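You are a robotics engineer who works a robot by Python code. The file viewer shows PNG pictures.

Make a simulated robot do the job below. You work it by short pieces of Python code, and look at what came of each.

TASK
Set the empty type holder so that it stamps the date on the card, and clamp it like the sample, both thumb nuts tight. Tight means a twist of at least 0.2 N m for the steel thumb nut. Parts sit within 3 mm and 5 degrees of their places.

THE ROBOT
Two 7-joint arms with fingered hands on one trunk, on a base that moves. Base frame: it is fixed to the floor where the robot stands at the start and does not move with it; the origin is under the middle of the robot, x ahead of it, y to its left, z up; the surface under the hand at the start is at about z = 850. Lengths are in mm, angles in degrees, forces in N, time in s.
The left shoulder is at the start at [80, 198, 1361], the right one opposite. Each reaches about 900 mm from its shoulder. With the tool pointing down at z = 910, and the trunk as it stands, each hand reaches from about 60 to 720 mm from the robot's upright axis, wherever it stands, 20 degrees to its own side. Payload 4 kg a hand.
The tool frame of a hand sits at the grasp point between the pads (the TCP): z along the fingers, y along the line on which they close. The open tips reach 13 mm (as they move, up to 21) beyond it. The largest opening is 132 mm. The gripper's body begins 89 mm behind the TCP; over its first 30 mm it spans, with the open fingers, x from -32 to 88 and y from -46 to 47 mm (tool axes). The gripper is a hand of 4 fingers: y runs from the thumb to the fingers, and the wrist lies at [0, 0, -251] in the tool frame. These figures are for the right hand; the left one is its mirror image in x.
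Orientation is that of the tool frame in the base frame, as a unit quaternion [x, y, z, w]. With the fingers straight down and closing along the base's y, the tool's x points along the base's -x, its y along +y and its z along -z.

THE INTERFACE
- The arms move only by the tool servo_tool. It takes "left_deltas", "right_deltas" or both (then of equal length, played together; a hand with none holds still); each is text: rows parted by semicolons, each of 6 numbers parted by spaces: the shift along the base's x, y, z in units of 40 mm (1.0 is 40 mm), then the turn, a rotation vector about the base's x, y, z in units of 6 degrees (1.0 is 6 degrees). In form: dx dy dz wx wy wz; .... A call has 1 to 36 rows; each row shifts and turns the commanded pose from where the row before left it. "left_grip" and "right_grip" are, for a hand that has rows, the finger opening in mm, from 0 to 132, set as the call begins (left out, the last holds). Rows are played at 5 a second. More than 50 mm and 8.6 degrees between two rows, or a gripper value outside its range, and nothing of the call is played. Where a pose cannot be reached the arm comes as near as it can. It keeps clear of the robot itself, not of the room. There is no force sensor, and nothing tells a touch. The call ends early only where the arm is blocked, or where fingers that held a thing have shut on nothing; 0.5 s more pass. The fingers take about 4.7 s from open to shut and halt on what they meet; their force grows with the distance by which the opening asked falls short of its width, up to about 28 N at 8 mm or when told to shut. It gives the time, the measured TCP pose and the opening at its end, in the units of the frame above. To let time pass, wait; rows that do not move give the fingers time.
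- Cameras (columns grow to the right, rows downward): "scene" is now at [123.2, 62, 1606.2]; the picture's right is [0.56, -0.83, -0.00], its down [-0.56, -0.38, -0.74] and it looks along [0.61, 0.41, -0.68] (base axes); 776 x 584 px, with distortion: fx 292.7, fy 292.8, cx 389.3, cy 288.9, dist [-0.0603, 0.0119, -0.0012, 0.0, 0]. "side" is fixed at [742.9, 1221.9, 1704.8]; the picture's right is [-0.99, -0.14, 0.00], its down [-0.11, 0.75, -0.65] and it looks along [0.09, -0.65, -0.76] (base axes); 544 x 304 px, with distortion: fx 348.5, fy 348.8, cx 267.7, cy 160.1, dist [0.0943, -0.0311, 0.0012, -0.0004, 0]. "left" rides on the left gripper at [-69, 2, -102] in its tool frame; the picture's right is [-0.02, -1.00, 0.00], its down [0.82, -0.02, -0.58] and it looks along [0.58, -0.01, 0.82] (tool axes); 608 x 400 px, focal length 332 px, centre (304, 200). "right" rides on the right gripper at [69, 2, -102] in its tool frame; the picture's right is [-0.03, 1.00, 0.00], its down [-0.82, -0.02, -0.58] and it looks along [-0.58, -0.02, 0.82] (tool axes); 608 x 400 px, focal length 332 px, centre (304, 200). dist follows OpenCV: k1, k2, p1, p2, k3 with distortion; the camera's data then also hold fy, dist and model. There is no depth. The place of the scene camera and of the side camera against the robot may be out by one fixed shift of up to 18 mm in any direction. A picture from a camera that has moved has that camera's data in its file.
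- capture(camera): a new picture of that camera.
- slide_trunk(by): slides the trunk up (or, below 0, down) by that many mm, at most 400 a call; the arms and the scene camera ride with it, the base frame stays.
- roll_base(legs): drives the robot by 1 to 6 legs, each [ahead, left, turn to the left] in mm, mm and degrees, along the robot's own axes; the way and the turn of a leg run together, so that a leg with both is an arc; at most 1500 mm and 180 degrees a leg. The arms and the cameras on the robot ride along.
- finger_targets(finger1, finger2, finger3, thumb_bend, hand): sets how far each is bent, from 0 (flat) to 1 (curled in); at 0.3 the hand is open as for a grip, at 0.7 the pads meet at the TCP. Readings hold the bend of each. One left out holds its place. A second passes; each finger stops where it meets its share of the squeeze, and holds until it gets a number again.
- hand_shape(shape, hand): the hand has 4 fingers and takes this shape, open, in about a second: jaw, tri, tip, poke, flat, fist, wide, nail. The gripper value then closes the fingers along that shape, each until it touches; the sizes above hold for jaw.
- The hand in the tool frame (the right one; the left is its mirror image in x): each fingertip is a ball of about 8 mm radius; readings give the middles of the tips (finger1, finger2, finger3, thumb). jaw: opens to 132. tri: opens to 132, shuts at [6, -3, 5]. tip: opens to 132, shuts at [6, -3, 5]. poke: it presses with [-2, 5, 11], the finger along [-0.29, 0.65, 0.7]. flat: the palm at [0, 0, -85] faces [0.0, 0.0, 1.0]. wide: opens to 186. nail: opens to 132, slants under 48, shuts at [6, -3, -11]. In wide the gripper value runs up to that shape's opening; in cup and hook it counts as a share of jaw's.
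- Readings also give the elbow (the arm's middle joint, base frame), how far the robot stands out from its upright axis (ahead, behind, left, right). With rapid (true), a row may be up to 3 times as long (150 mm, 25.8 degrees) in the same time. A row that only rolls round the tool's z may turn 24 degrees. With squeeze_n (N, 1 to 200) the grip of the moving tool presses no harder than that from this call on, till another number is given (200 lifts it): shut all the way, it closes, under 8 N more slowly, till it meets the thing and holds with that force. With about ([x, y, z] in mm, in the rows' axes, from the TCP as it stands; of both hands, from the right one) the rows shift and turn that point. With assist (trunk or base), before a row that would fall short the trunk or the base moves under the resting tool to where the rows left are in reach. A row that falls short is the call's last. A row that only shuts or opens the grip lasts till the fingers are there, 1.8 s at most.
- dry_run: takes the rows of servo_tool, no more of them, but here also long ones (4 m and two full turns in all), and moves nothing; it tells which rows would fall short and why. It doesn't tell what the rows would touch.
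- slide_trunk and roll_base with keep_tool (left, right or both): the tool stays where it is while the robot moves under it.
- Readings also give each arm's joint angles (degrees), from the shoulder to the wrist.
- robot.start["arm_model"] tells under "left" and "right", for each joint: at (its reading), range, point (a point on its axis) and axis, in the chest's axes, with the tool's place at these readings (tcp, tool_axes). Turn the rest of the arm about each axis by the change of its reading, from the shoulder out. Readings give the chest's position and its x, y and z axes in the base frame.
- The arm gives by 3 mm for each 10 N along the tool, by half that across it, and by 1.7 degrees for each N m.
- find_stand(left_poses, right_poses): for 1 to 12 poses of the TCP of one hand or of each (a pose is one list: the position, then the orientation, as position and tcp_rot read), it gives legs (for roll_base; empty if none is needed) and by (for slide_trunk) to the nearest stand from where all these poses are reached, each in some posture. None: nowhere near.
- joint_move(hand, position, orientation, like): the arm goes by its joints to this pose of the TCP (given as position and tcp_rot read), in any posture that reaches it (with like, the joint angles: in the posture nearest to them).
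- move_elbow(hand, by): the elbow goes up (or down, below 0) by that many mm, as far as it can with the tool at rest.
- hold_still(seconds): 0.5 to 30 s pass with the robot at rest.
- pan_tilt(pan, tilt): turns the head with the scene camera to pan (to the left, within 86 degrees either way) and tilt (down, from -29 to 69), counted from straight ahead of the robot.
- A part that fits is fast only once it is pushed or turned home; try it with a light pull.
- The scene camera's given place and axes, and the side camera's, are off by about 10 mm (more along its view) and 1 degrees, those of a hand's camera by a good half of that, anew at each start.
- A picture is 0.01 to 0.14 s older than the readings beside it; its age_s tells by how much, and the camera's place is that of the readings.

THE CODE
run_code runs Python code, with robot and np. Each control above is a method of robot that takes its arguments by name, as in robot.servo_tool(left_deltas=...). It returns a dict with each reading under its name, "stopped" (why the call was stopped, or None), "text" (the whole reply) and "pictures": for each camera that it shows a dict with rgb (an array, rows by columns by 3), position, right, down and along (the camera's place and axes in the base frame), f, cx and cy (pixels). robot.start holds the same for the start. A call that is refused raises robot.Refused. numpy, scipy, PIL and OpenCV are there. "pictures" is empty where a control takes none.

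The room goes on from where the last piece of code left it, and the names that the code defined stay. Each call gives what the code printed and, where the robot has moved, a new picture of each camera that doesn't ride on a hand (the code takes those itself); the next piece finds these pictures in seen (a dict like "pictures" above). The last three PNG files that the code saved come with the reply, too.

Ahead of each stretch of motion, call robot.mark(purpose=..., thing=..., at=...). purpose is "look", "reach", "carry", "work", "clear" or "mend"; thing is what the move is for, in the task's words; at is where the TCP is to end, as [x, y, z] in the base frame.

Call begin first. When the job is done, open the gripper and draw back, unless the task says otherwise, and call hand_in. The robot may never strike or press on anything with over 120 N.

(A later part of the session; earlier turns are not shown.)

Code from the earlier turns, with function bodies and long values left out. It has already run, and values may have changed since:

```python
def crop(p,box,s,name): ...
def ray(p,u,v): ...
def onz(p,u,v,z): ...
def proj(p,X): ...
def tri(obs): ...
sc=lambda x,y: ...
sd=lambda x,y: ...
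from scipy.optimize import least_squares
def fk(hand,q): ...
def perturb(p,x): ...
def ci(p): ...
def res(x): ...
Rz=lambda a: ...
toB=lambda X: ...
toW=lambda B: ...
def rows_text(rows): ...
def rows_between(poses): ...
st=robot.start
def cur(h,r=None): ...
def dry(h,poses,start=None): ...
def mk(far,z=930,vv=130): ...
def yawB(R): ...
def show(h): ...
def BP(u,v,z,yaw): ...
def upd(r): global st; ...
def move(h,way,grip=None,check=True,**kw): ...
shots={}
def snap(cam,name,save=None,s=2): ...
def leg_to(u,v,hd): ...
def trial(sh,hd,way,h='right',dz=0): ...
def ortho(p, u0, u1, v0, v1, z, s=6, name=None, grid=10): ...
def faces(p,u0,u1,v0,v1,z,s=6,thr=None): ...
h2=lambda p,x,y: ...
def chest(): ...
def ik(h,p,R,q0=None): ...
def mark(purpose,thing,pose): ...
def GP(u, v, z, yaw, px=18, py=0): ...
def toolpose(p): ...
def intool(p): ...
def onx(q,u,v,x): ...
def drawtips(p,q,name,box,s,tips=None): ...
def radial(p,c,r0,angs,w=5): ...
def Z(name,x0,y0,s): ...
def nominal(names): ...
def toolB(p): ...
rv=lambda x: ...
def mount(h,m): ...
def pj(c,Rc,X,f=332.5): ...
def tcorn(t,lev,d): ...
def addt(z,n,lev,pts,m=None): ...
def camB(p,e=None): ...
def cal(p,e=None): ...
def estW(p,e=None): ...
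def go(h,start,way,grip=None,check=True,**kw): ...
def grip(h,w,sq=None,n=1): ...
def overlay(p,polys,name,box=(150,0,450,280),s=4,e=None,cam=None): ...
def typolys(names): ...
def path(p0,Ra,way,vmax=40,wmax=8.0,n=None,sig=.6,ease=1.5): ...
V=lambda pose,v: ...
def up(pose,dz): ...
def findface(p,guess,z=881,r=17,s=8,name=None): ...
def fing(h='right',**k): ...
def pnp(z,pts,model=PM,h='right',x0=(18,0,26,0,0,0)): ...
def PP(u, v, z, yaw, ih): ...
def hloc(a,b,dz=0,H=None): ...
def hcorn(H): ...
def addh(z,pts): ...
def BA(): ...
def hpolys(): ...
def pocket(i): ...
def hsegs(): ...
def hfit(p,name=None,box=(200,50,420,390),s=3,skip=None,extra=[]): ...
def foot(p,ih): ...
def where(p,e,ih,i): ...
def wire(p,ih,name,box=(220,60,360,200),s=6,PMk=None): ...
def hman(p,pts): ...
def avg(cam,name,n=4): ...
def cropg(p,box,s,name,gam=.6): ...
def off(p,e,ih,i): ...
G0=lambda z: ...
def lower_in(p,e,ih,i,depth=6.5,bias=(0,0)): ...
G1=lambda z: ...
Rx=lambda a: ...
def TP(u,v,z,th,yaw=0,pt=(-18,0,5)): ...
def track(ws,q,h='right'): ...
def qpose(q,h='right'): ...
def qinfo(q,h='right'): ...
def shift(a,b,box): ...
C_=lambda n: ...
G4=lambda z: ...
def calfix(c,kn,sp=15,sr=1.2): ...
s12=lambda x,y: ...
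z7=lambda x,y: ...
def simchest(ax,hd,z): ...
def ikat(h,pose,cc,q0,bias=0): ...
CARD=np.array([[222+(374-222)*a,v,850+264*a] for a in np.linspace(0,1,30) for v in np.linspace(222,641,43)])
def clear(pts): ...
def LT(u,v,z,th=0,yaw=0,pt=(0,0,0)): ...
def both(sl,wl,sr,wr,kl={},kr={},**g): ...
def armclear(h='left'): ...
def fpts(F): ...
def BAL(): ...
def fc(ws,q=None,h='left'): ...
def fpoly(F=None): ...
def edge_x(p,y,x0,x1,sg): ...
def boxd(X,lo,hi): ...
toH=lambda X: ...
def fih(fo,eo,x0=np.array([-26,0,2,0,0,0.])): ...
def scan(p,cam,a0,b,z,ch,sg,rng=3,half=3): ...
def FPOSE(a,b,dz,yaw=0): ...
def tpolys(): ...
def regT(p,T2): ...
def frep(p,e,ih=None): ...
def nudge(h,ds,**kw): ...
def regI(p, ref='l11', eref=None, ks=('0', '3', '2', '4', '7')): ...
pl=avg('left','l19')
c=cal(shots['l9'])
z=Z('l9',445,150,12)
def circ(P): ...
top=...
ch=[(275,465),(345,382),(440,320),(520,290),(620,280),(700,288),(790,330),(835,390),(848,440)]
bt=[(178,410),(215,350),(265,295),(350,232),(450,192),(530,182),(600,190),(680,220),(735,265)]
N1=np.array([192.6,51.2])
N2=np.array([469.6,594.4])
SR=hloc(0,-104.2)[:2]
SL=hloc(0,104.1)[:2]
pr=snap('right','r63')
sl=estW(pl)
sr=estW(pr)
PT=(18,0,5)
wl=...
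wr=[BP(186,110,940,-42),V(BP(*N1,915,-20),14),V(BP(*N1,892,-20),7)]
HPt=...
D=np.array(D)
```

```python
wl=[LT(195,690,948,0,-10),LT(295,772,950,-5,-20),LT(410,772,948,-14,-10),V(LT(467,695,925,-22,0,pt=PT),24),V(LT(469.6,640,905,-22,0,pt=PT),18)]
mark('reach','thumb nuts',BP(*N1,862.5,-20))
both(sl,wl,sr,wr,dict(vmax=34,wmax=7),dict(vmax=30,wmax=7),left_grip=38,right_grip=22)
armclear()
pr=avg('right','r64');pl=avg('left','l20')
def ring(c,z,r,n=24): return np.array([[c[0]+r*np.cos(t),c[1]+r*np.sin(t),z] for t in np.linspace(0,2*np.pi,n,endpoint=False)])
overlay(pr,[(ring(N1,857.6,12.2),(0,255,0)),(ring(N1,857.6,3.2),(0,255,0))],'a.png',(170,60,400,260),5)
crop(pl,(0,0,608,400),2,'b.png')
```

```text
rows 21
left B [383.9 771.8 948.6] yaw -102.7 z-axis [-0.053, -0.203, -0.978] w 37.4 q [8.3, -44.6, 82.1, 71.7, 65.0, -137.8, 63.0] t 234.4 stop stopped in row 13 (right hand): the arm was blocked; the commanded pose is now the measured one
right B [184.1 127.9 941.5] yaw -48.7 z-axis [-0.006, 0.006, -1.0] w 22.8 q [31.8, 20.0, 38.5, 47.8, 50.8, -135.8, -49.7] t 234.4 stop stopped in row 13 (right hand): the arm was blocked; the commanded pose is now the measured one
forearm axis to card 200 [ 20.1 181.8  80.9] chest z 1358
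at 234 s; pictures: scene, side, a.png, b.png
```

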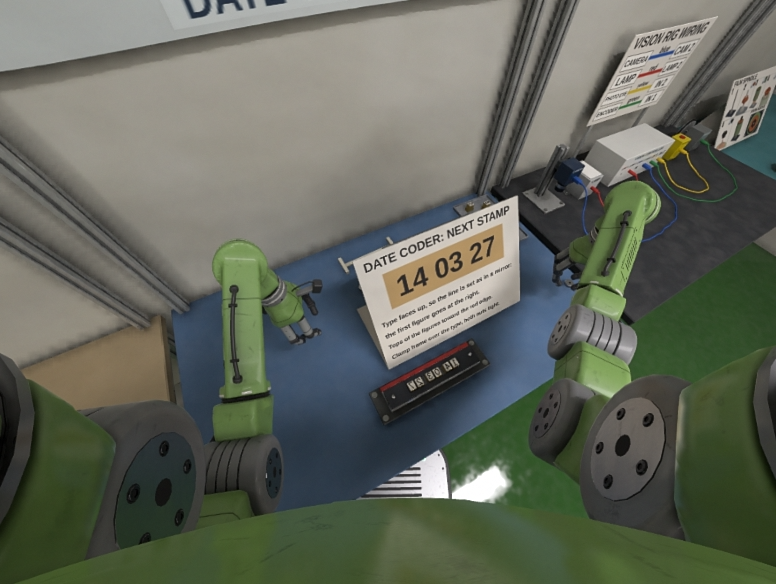

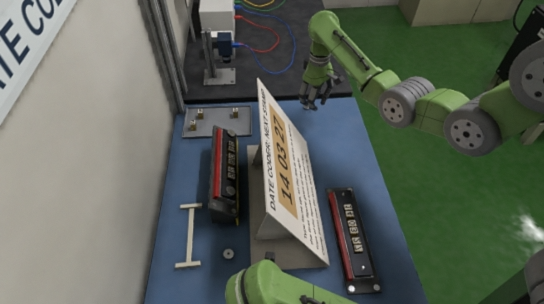

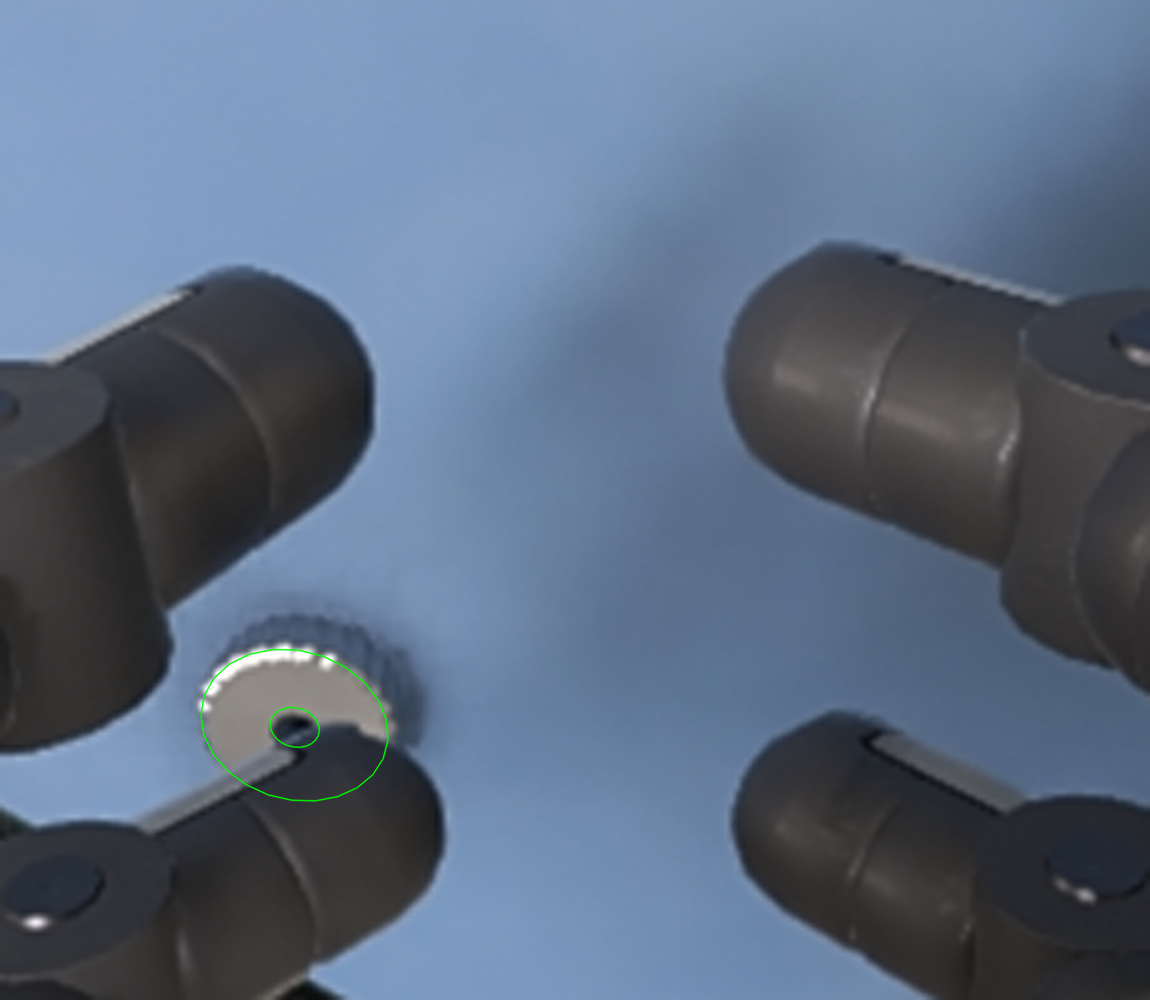

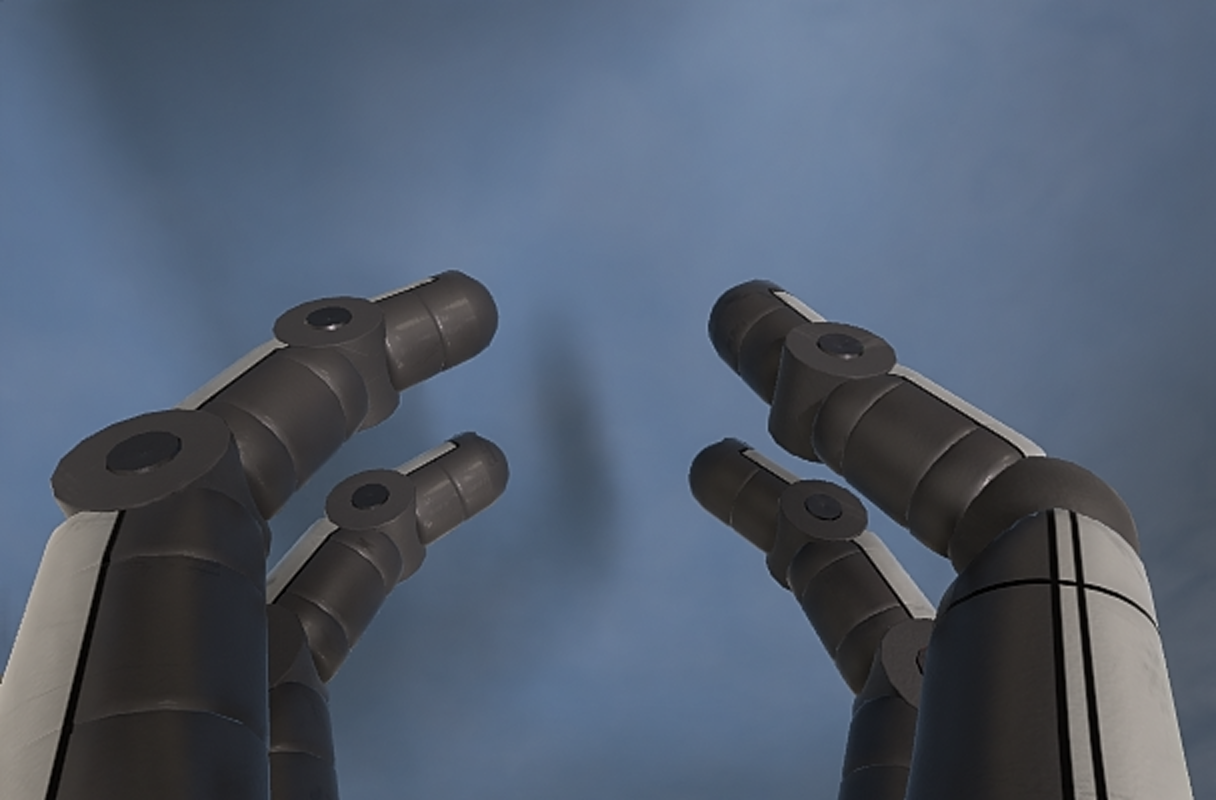

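```python
print(st['text'])
d=snap('side','d64');s=snap('scene','s64');crop(d,(280,0,544,170),5,'a.png');crop(s,(500,160,776,520),3,'b.png');crop(pr,(0,0,608,400),2,'c.png')
c,C=chest();print(toB(fk('right',st['right_joint angles'])[2]@C.T+c))
for i,(p,R) in enumerate(path(*sr,wr,n=21,vmax=30,wmax=7)): print(i,toB(p),round(yawB(R),1))
for i,(p,R) in enumerate(path(*sl,wl,n=21,vmax=34,wmax=7)): print(i,toB(p),round(yawB(R),1))
```

```text
clock: 234.4
left_position: [773.6, 996.4, 948.6]
left_tcp_rot: [0.702, 0.704, -0.077, 0.072]
left_gripper_width: 37.4
left_shape: jaw
left_bend: [0.59, 0.58, 0.59, 0.59]
left_fingertips: [[-17.9, 27.2, 5.5], [17.8, 27.0, 5.2], [18.2, -26.8, 5.2], [-18.7, -27.0, 4.7]]
left_joint angles: [8.3, -44.6, 82.1, 71.7, 65.0, -137.8, 63.0]
left_elbow: [477.2, 1083.0, 1125.4]
right_position: [721.7, 324.2, 941.5]
right_tcp_rot: [0.308, 0.951, 0.001, -0.004]
right_gripper_width: 22.8
right_shape: tip
right_bend: [0.63, 0.63, 0.64, 0.63]
right_fingertips: [[18.6, 18.7, 5.5], [-17.4, 19.2, 5.1], [-18.0, -17.5, 4.9], [17.5, -19.2, 4.7]]
right_joint angles: [31.8, 20.0, 38.5, 47.8, 50.8, -135.8, -49.7]
right_elbow: [511.1, 543.9, 1143.4]
left joints allow a turn about the tool's z of: [260.0, -10.0]
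right joints allow a turn about the tool's z of: [230.0, -130.0]
trunk travel left (down, up): [-768.0, 72.0]
robot x, y, heading: [332.7, 910.5, -14.6]
stands out: [579.0, 275.0, 305.0, 537.0]
chest position: [337.1, 912.9, 1358.4]
chest axes: [[0.9674, -0.2532, -0.0013], [0.2532, 0.9674, 0.0007], [0.0011, -0.0011, 1.0]]
head pan, tilt: [0.1, 58.0]
stopped in row 13 (right hand): the arm was blocked; the commanded pose is now the measured one
[[ -84.3  574.9 1458.3]
 [ -84.1  575.1 1358.3]
 [ -54.5  525.8 1200.4]
 [  28.4  386.7 1143.3]
 [  81.4  297.4 1136.1]
 [ 183.   126.1 1194.3]
 [ 182.7  126.6 1124.3]]
0 [174.4 308.4 954.9] -117.8
1 [174.8 302.6 954.5] -115.5
2 [175.7 286.5 953.3] -109.4
3 [176.7 268.9 952. ] -102.7
4 [177.8 251.3 950.6] -96.0
5 [178.8 233.7 949.3] -89.2
6 [179.8 216.1 948. ] -82.5
7 [180.8 198.6 946.7] -75.8
8 [181.9 181.  945.3] -69.1
9 [182.9 163.4 944. ] -62.4
10 [183.9 145.8 942.7] -55.7
11 [184.9 128.3 941.3] -49.0
12 [186.  111.9 939.2] -42.3
13 [187.3  98.3 934.9] -37.6
14 [188.7  85.9 929.8] -33.0
15 [190.1  73.6 924.5] -28.4
16 [191.4  61.7 919.3] -23.8
17 [192.4  53.3 913.6] -20.0
18 [192.6  51.3 907.1] -20.0
19 [192.6  51.2 900.4] -20.0
20 [192.6  51.2 894.2] -20.0
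21 [192.6  51.2 892. ] -20.0
0 [154.  598.7 929.9] -90.5
1 [158.2 608.1 931.8] -91.4
2 [169.8 633.8 936.9] -94.1
3 [182.6 661.8 942.4] -97.1
4 [198.1 687.9 946.7] -100.0
5 [219.5 709.8 948.4] -102.4
6 [243.5 729.8 949. ] -104.8
7 [267.8 749.4 949.4] -107.3
8 [293.3 765.5 949.7] -109.7
9 [322.5 771.5 949.5] -107.6
10 [353.6 772.  949. ] -104.9
11 [384.3 771.4 948.4] -102.2
12 [408.9 765.1 947.2] -99.6
13 [423.7 749.4 945.1] -97.6
14 [435.5 730.9 942.8] -95.6
15 [447.1 712.2 940.4] -93.5
16 [458.2 693.7 937.9] -91.5
17 [465.7 676.2 934.3] -90.0
18 [467.9 660.2 929.1] -90.0
19 [468.7 644.6 923.5] -90.0
20 [469.4 630.4 918.3] -90.0
21 [469.6 625.2 916.4] -90.0
at 234 s; pictures: a.png, b.png, c.png
```

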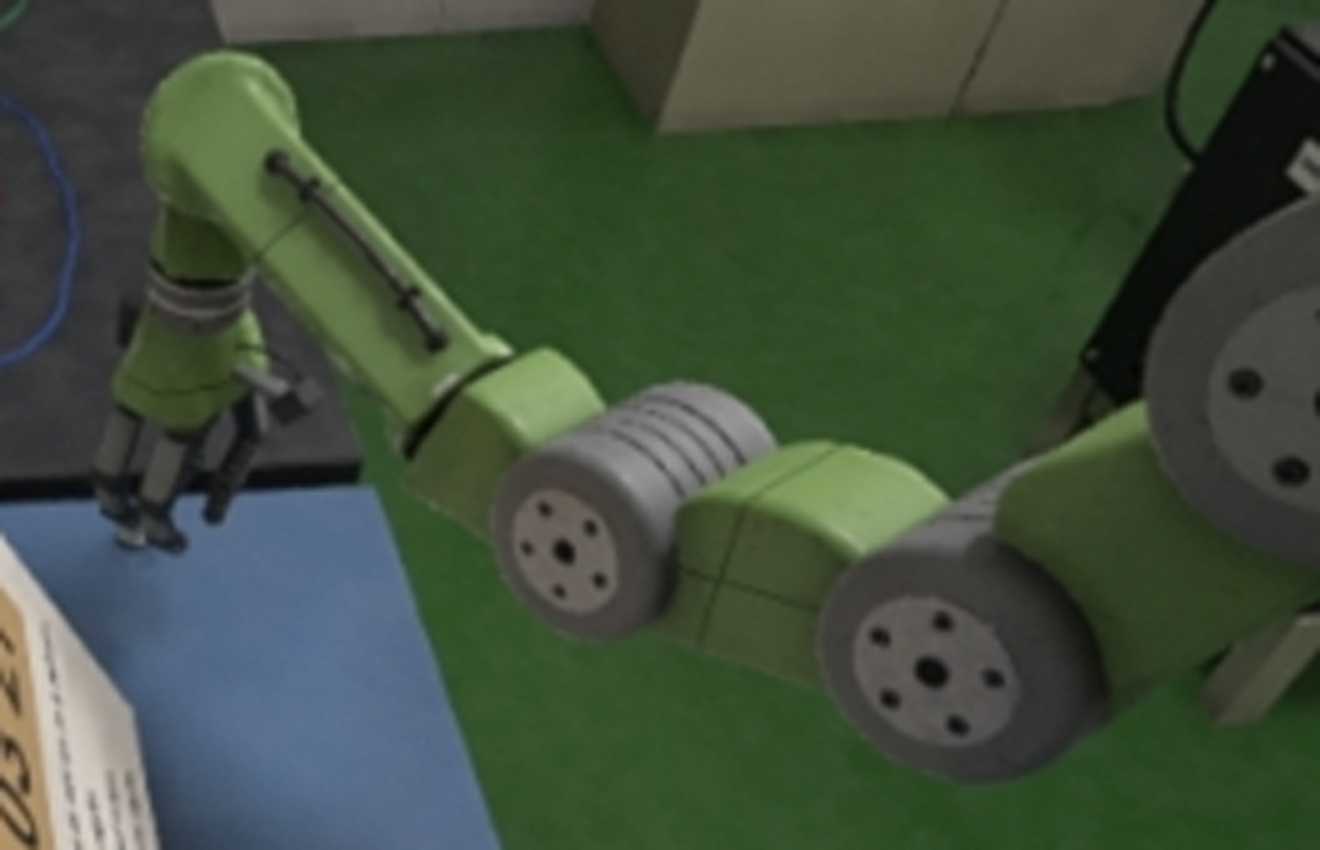

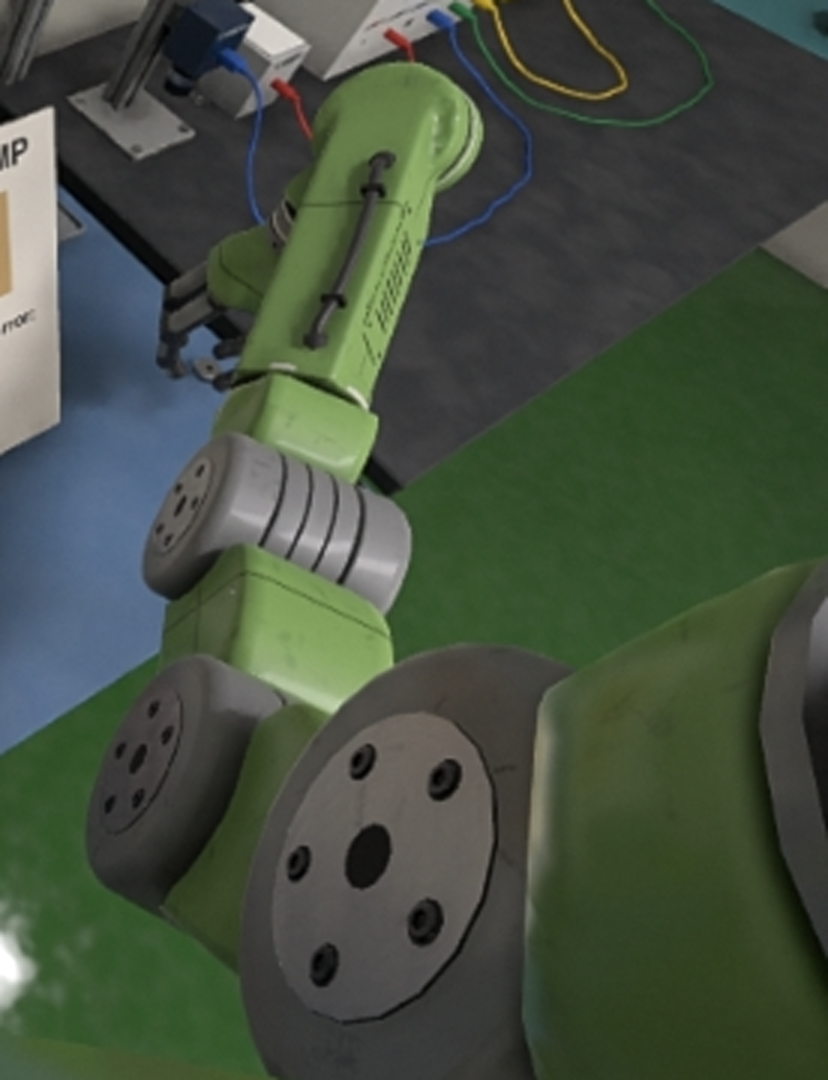

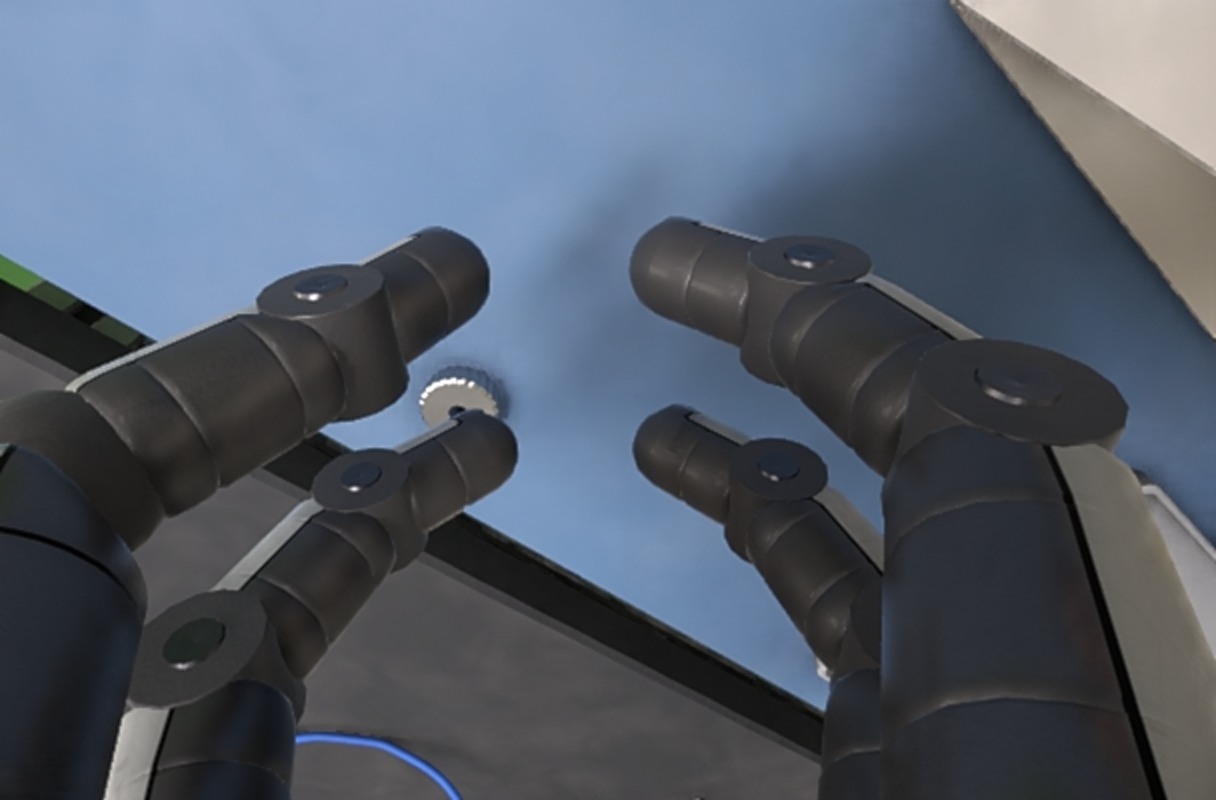

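```python
sl=estW(pl);sr=estW(pr)
wl=[V(LT(420,758,946,-15,-8),18),V(LT(467,695,925,-22,0,pt=PT),18),V(LT(469.6,640,905,-22,0,pt=PT),14)]
wr=[V(BP(*N1,915,-20),10),V(BP(*N1,892,-20),7)]
both(sl,wl,sr,wr,dict(vmax=34,wmax=5),dict(vmax=30,wmax=5))
armclear()
pr=avg('right','r65');pl=avg('left','l21')
overlay(pr,[(ring(N1,857.6,12.2),(0,255,0)),(ring(N1,857.6,3.2),(0,255,0))],'a.png',(200,60,360,250),6)
crop(pl,(0,0,608,400),2,'b.png')
```

```text
rows 13
left B [392.2 767.5 946.2] yaw -101.6 z-axis [-0.05, -0.216, -0.975] w 37.4 q [8.6, -42.5, 81.6, 69.9, 65.0, -136.7, 63.1] t 235.4 stop stopped in row 3 (right hand): the arm was blocked; the commanded pose is now the measured one
right B [185.6 122.8 938.7] yaw -46.4 z-axis [-0.009, 0.008, -1.0] w 22.8 q [32.0, 21.6, 36.7, 47.2, 50.1, -134.8, -52.7] t 235.4 stop stopped in row 3 (right hand): the arm was blocked; the commanded pose is now the measured one
forearm axis to card 199 [ 29.4 180.5  79.6] chest z 1359
at 235 s; pictures: scene, side, a.png, b.png
```

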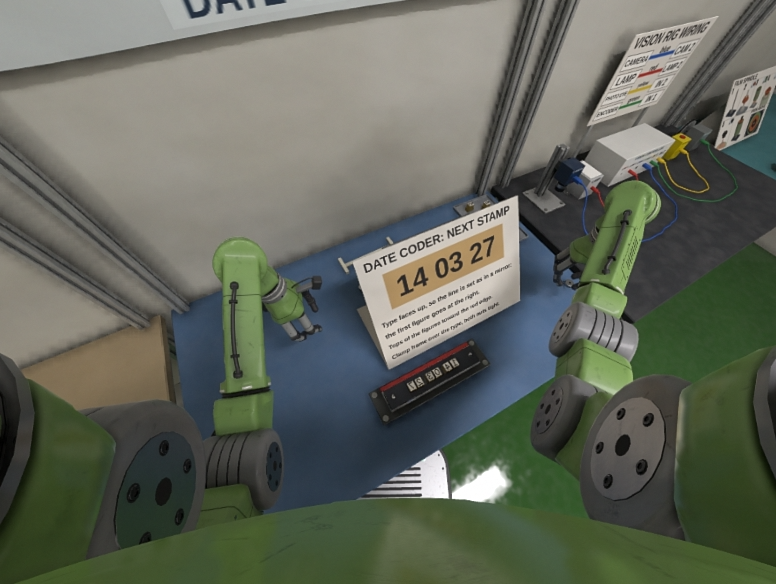

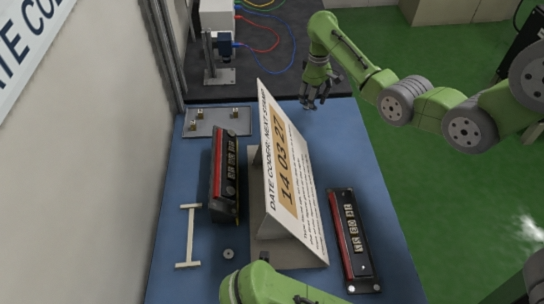

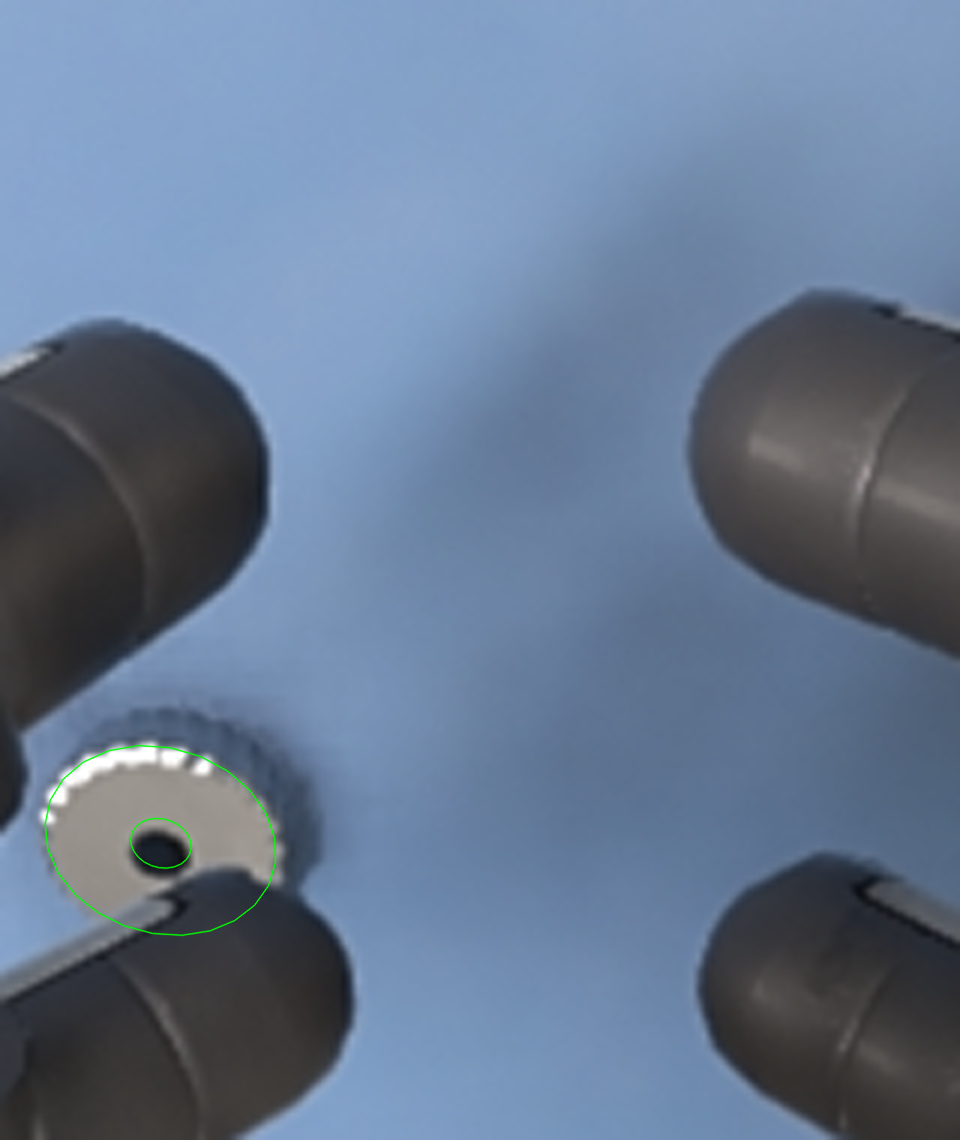

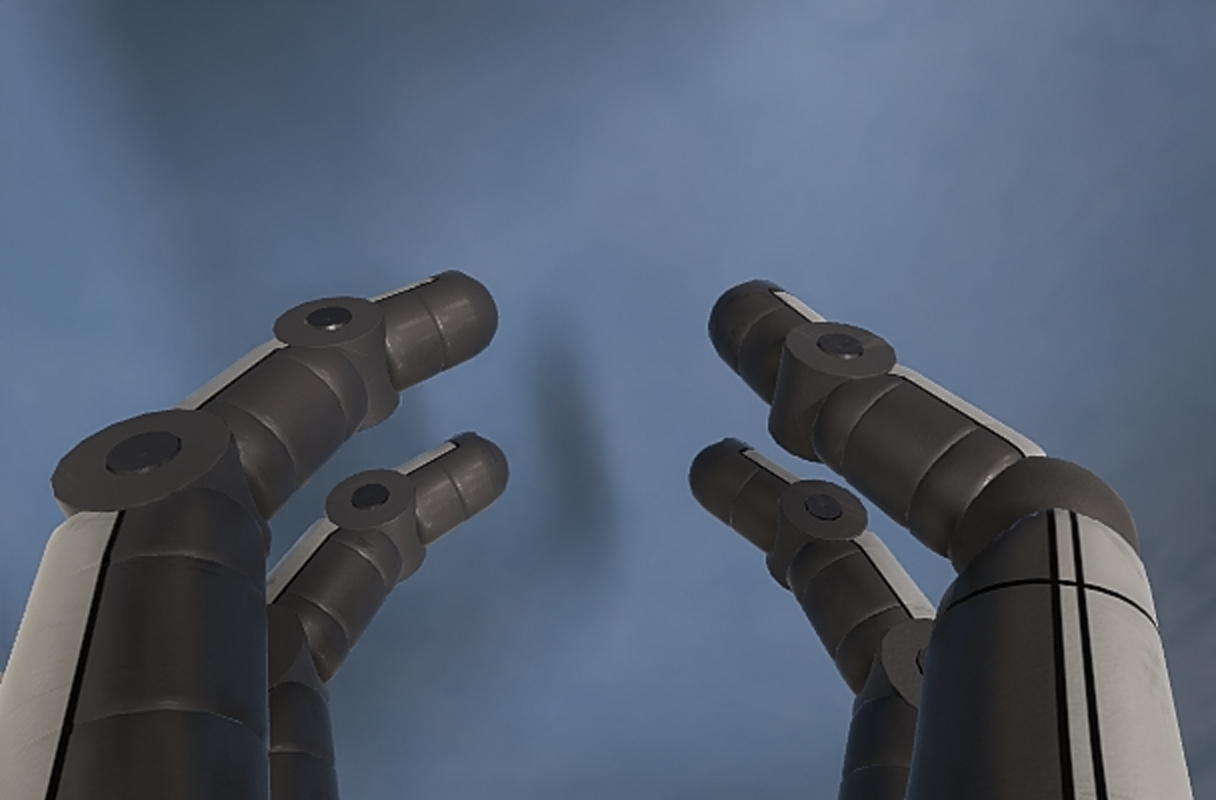

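```python
print(st['text'])
for k,p in shots.items():
    if k[0]=='r' and int(k[1:])%3==0: print(k,p['st']['right_joint angles'],p['st']['robot x, y, heading'],p['st']['chest position'][2],p['st']['head pan, tilt'])
print(robot.dry_run(right_deltas=rows_text(rows_between(path(*estW(pr),wr,vmax=30,wmax=5))))['text'])
d=avg('side','d65');s=avg('scene','s65');crop(d,(0,0,544,304),3,'a.png');crop(s,(0,0,776,584),2,'b.png');crop(shots['s1'],(0,0,776,584),2,'c.png')
```

```text
clock: 235.4
left_position: [782.7, 994.0, 946.2]
left_tcp_rot: [0.695, 0.71, -0.08, 0.078]
left_gripper_width: 37.4
left_shape: jaw
left_bend: [0.59, 0.58, 0.59, 0.59]
left_fingertips: [[-17.9, 27.2, 5.5], [17.8, 27.0, 5.2], [18.2, -26.8, 5.2], [-18.7, -27.0, 4.7]]
left_joint angles: [8.6, -42.5, 81.6, 69.9, 65.0, -136.7, 63.1]
left_elbow: [482.4, 1085.2, 1128.1]
right_position: [724.3, 319.6, 938.7]
right_tcp_rot: [0.289, 0.957, 0.001, -0.006]
right_gripper_width: 22.8
right_shape: tip
right_bend: [0.63, 0.63, 0.64, 0.63]
right_fingertips: [[18.6, 18.7, 5.5], [-17.4, 19.2, 5.1], [-18.0, -17.5, 4.9], [17.5, -19.2, 4.7]]
right_joint angles: [32.0, 21.6, 36.7, 47.2, 50.1, -134.8, -52.7]
right_elbow: [517.3, 542.6, 1144.6]
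left joints allow a turn about the tool's z of: [260.0, -10.0]
right joints allow a turn about the tool's z of: [240.0, -120.0]
trunk travel left (down, up): [-768.0, 72.0]
robot x, y, heading: [332.7, 910.5, -14.6]
stands out: [582.0, 275.0, 308.0, 541.0]
chest position: [338.6, 912.9, 1358.8]
chest axes: [[0.9674, -0.2532, -0.0017], [0.2532, 0.9674, 0.0007], [0.0015, -0.0012, 1.0]]
head pan, tilt: [0.1, 58.0]
stopped in row 3 (right hand): the arm was blocked; the commanded pose is now the measured one
r0 [-28.7, 50.7, 26.0, 33.6, 124.2, 142.5, 62.9] [-1.7, -1.6, -0.0] 1361.1 [33.8, 42.4]
r3 [9.7, -15.4, 77.6, 53.9, 112.3, 156.6, 14.5] [376.8, 460.7, 13.1] 1364.9 [0.1, 58.0]
r6 [6.9, 23.6, 37.1, 41.1, 134.8, 127.1, 39.3] [376.7, 460.7, 13.1] 1362.8 [0.1, 58.0]
r9 [1.5, 13.7, 40.9, 45.8, 136.8, 124.5, 17.8] [376.7, 460.6, 13.1] 1363.9 [0.1, 58.0]
r12 [-56.1, -28.7, 70.5, 69.0, 123.5, 143.8, -30.6] [376.7, 460.7, 13.1] 1361.8 [0.1, 58.0]
r15 [-74.7, 0.6, 65.1, 29.4, 130.7, 111.9, -141.2] [376.7, 460.6, 13.1] 1361.1 [0.1, 58.0]
r18 [0.4, -1.0, 51.2, 53.2, 133.1, 129.8, -38.8] [376.7, 460.7, 13.1] 1360.9 [0.1, 58.0]
r21 [-67.5, 17.8, 30.7, 53.7, 136.1, 126.1, 23.6] [376.7, 460.6, 13.1] 1363.5 [0.1, 58.0]
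r24 [4.5, -4.1, 51.9, 52.3, 136.4, 124.4, -59.5] [376.7, 460.7, 13.1] 1364.3 [0.1, 58.0]
r27 [-63.6, -12.5, 69.5, 42.6, 142.9, 116.4, -154.5] [376.7, 460.6, 13.1] 1365.5 [0.1, 58.0]
r30 [3.8, 30.5, 33.3, 28.9, 142.9, 112.9, -135.1] [376.7, 460.7, 13.1] 1361.0 [0.1, 58.0]
r33 [-63.7, -10.7, 67.8, 43.2, 135.9, 125.4, -162.7] [376.7, 460.7, 13.1] 1368.5 [0.1, 58.0]
r36 [6.1, -12.9, 48.4, 79.4, 114.1, 155.0, -16.6] [376.7, 460.7, 13.1] 1367.8 [0.1, 58.0]
r39 [-59.8, 4.0, 24.3, 86.4, 115.7, 152.7, 85.8] [376.7, 460.7, 13.1] 1363.5 [0.1, 58.0]
r42 [4.0, -15.1, 26.0, 102.1, 119.4, 82.7, 44.8] [376.7, 460.7, 13.1] 1364.7 [0.1, 58.0]
r45 [3.1, 16.4, 62.7, 4.3, 19.7, -99.2, 25.9] [376.7, 460.7, 13.1] 1360.2 [0.1, 58.0]
r48 [4.2, 15.1, 68.1, 5.9, 25.8, -107.1, 27.4] [376.7, 460.7, 13.1] 1354.1 [0.1, 58.0]
r51 [-1.2, -67.5, 94.6, 71.8, 42.0, -122.2, 43.8] [376.7, 460.7, 13.1] 1354.8 [0.1, 58.0]
r54 [-12.7, -50.4, 47.9, 75.5, 111.4, -106.5, 16.7] [376.7, 460.7, 13.1] 1347.4 [0.1, 58.0]
r57 [-67.1, -55.5, 88.5, 67.8, 43.9, -125.2, 111.4] [376.7, 460.7, 13.1] 1344.2 [0.1, 58.0]
r60 [-62.2, -20.6, 79.6, 41.4, 43.5, -125.2, 107.5] [376.6, 460.6, 13.1] 1340.1 [0.1, 58.0]
r63 [18.7, -28.7, 79.2, 60.3, 56.4, -143.6, 38.2] [332.7, 910.5, -14.6] 1358.3 [0.1, 58.0]
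every row is in reach
right fingertips at the last pose, as now bent (base frame): [[731.0, 274.0, 889.0], [767.0, 269.0, 889.0], [762.0, 232.0, 889.0], [726.0, 236.0, 889.0]]
at 235 s; pictures: scene, side, a.png, b.png, c.png
```

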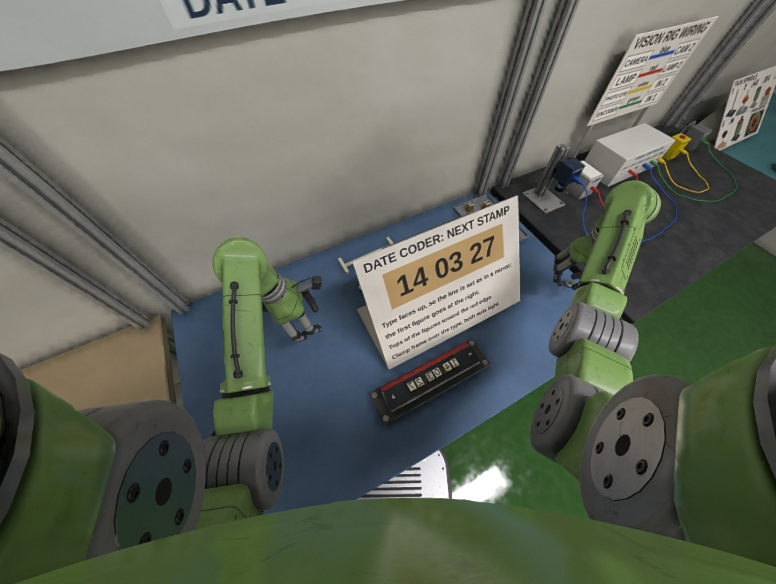

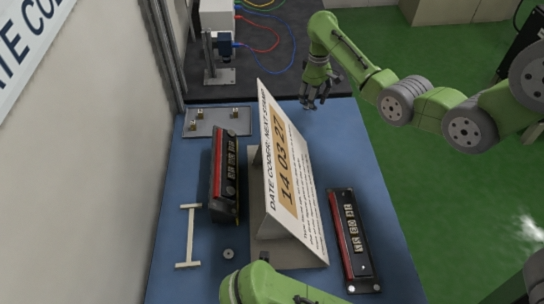

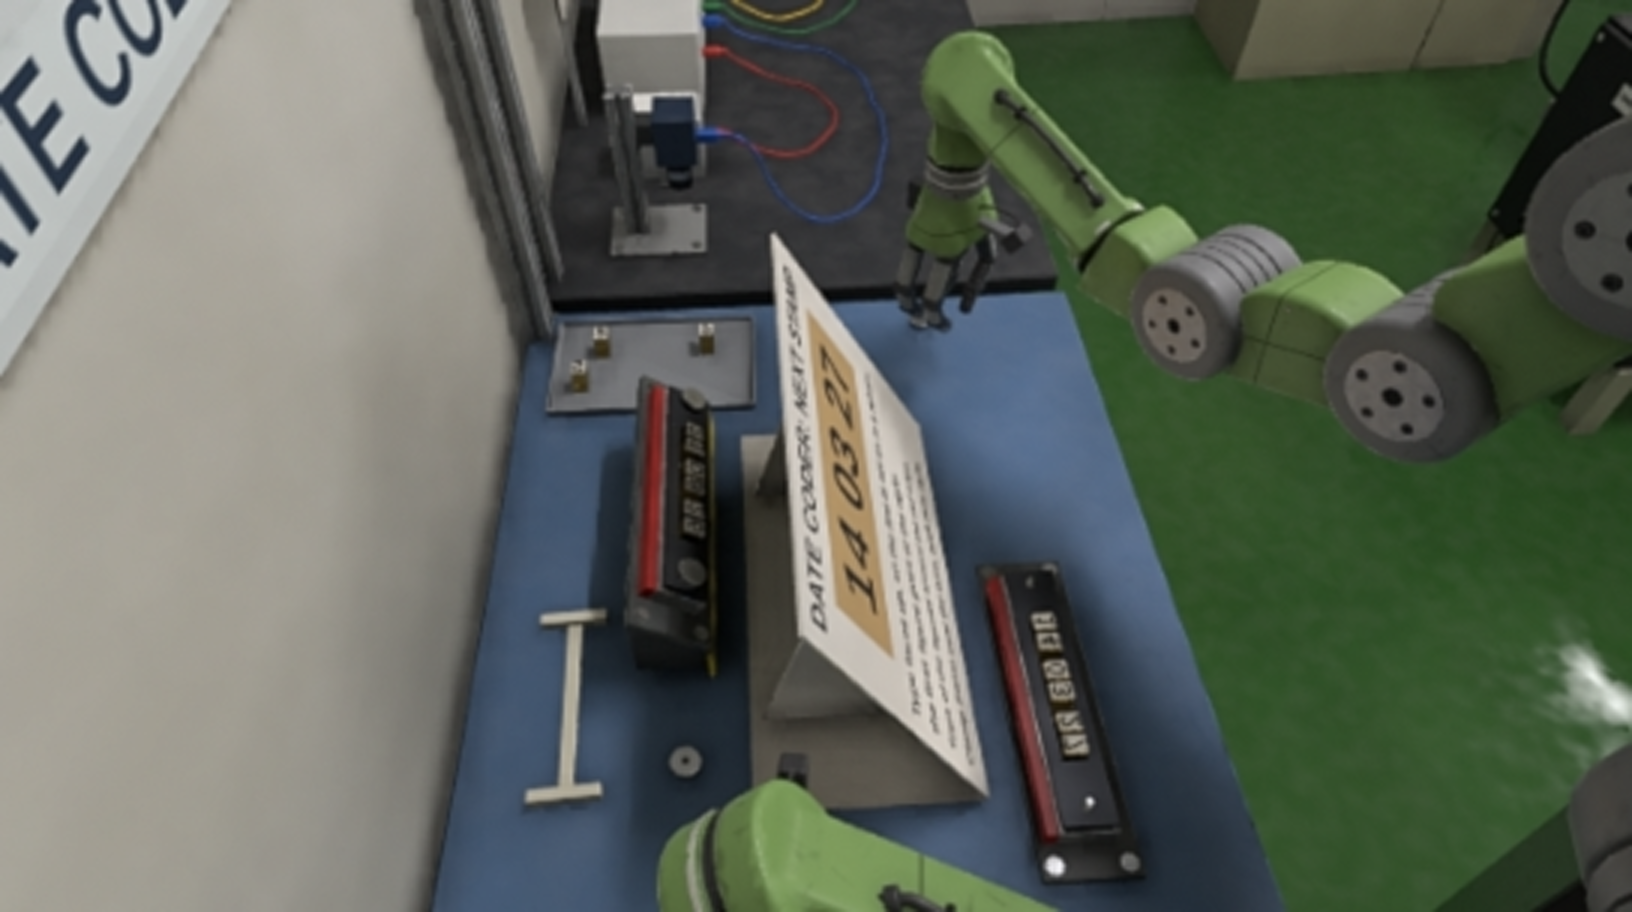

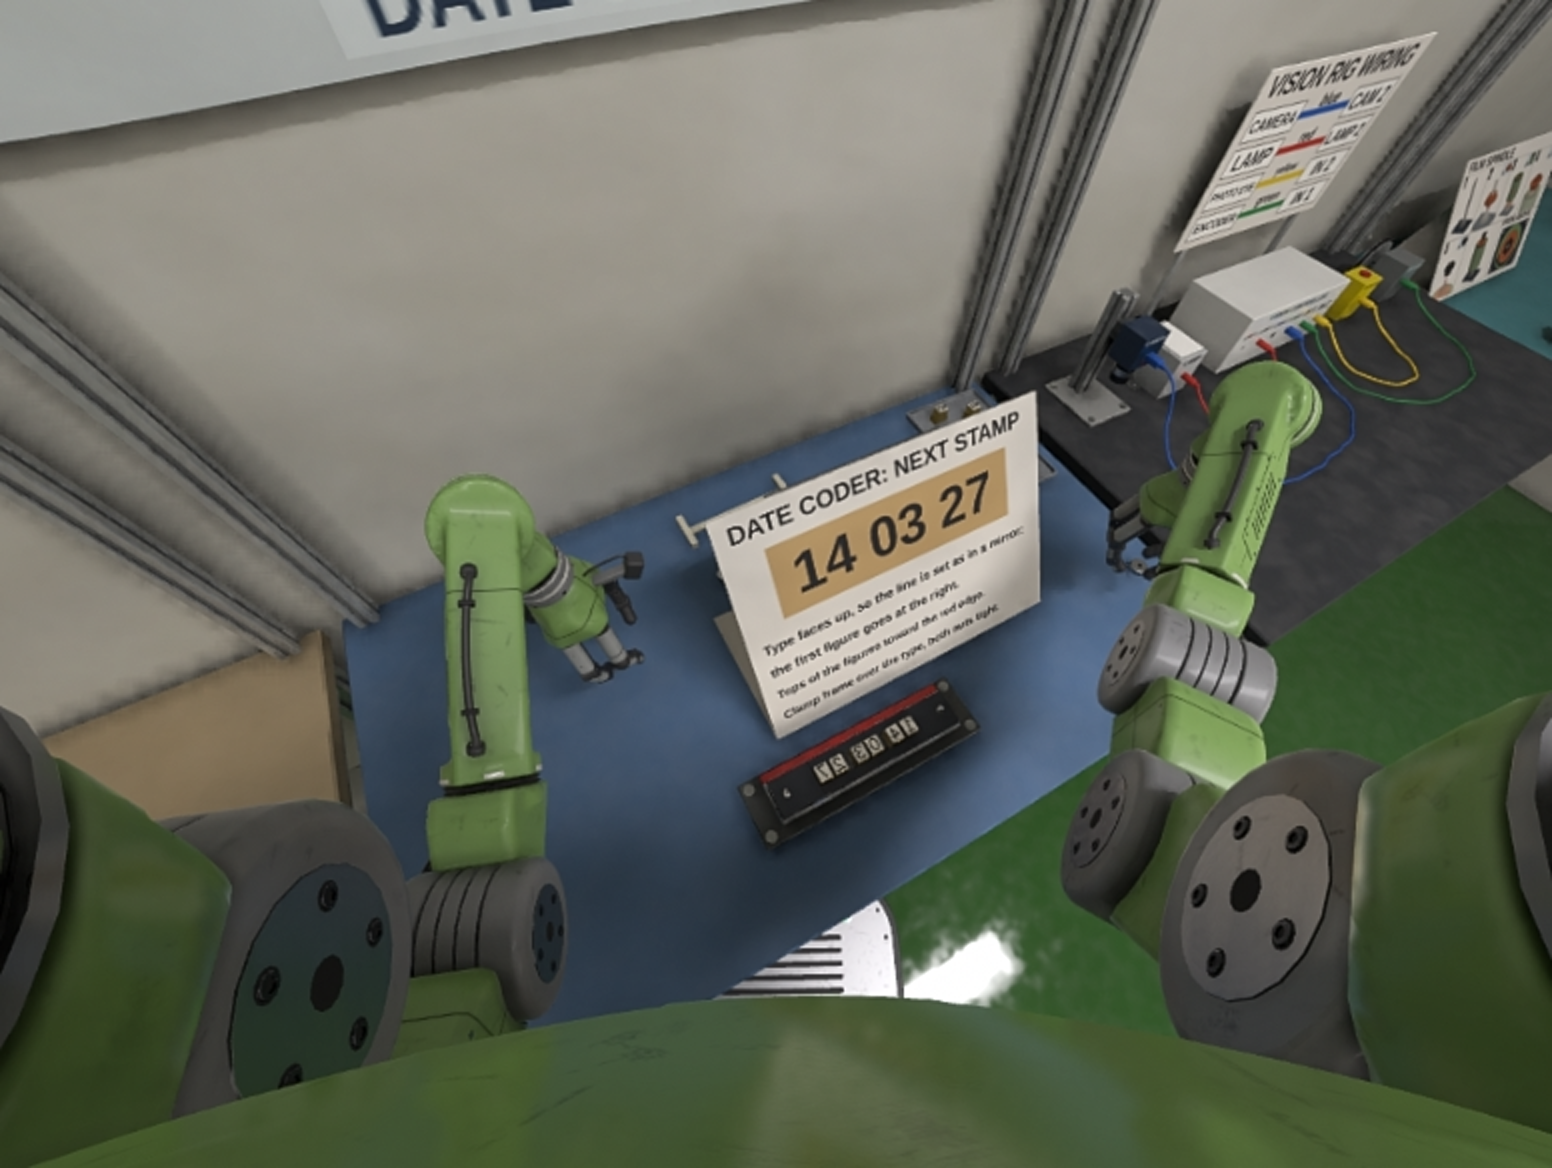

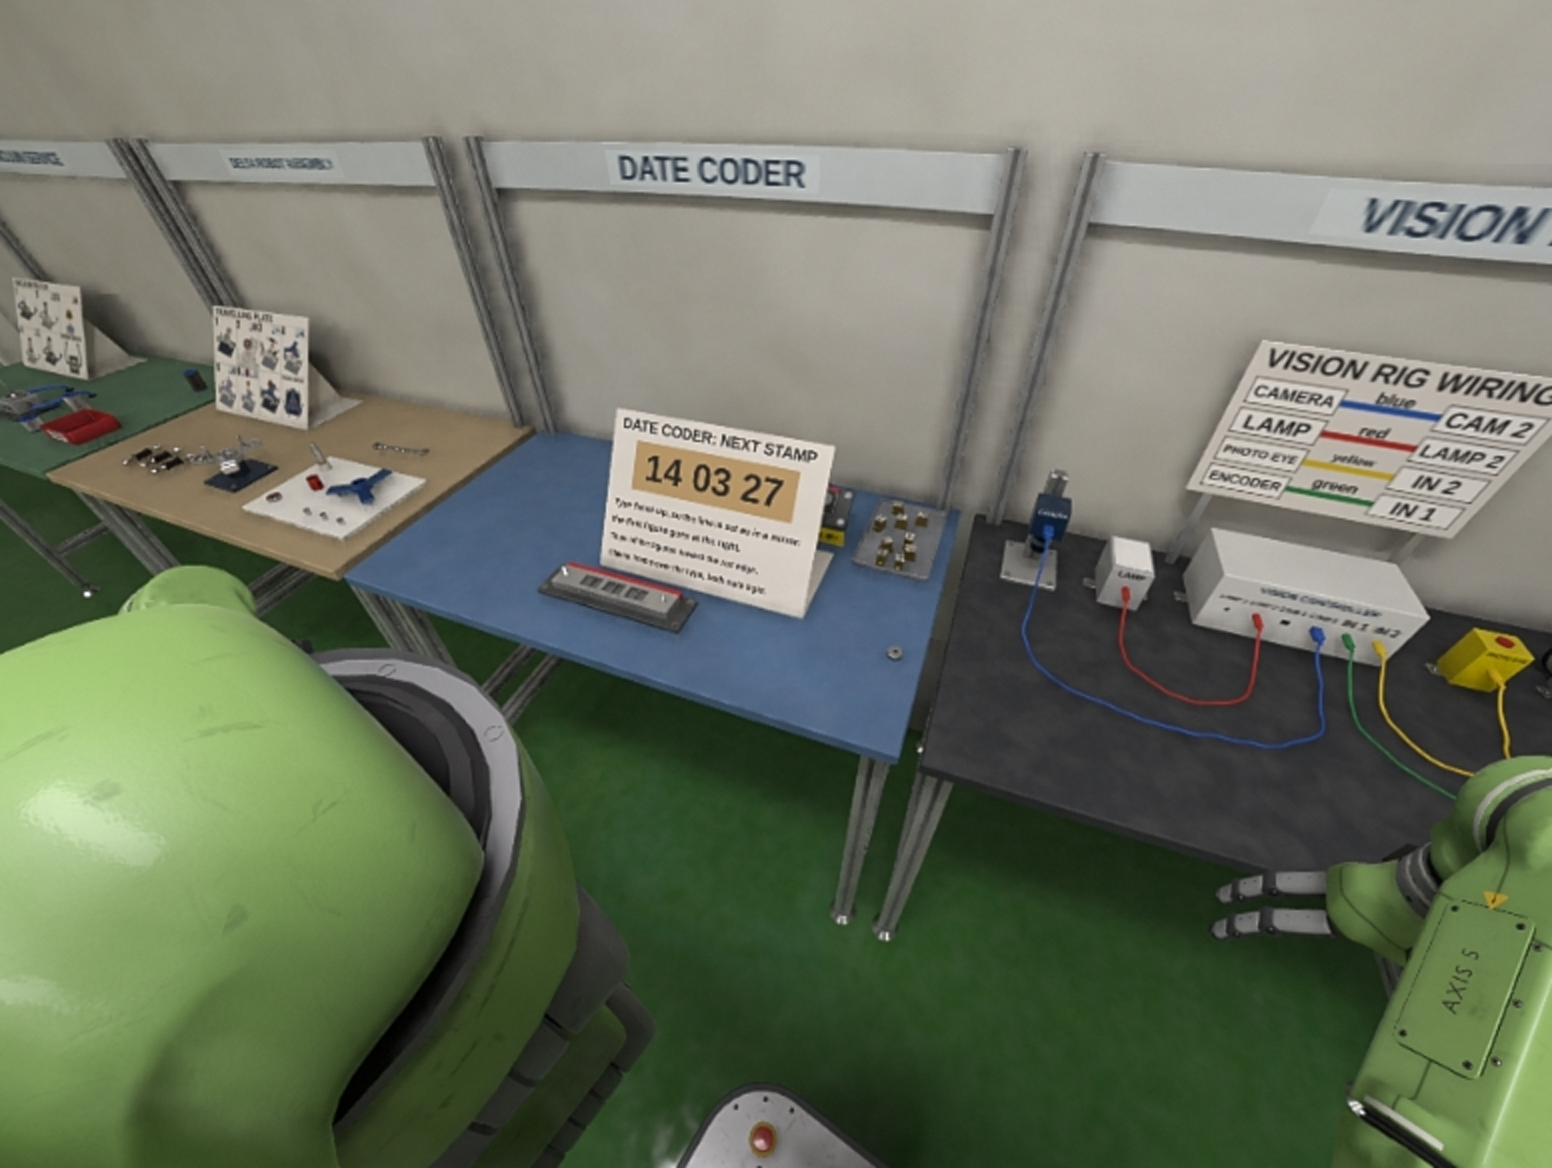

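```python
sl=estW(pl)
mark('reach','thumb nut behind the card',LT(*N2,858,-22,0,pt=PT))
wl=[V(LT(425,755,945,-15,-8),22),V(LT(467,695,922,-22,0,pt=PT),22),V(LT(469.6,610,893,-22,0,pt=PT),18),V(LT(*N2,878,-22,0,pt=PT),7)]
go('left',sl,wl,vmax=30,wmax=5)
armclear()
pl=avg('left','l22')
overlay(pl,[(ring(N2,857.6,12.2),(0,255,0)),(ring(N2,857.6,3.2),(0,255,0))],'a.png',(210,130,390,300),6)
crop(pl,(0,0,608,400),2,'b.png')
```

```text
rows 16 left B [472.  578.2 889.6] yaw -90.2 z-axis [-0.003, -0.378, -0.926] w 37.4 q [-6.7, -5.3, 58.0, 45.1, 50.3, -102.7, 66.4] t 238.9 stop None
forearm axis to card 81 [43.6 68.3  1.8] chest z 1359
at 239 s; pictures: scene, side, a.png, b.png
```

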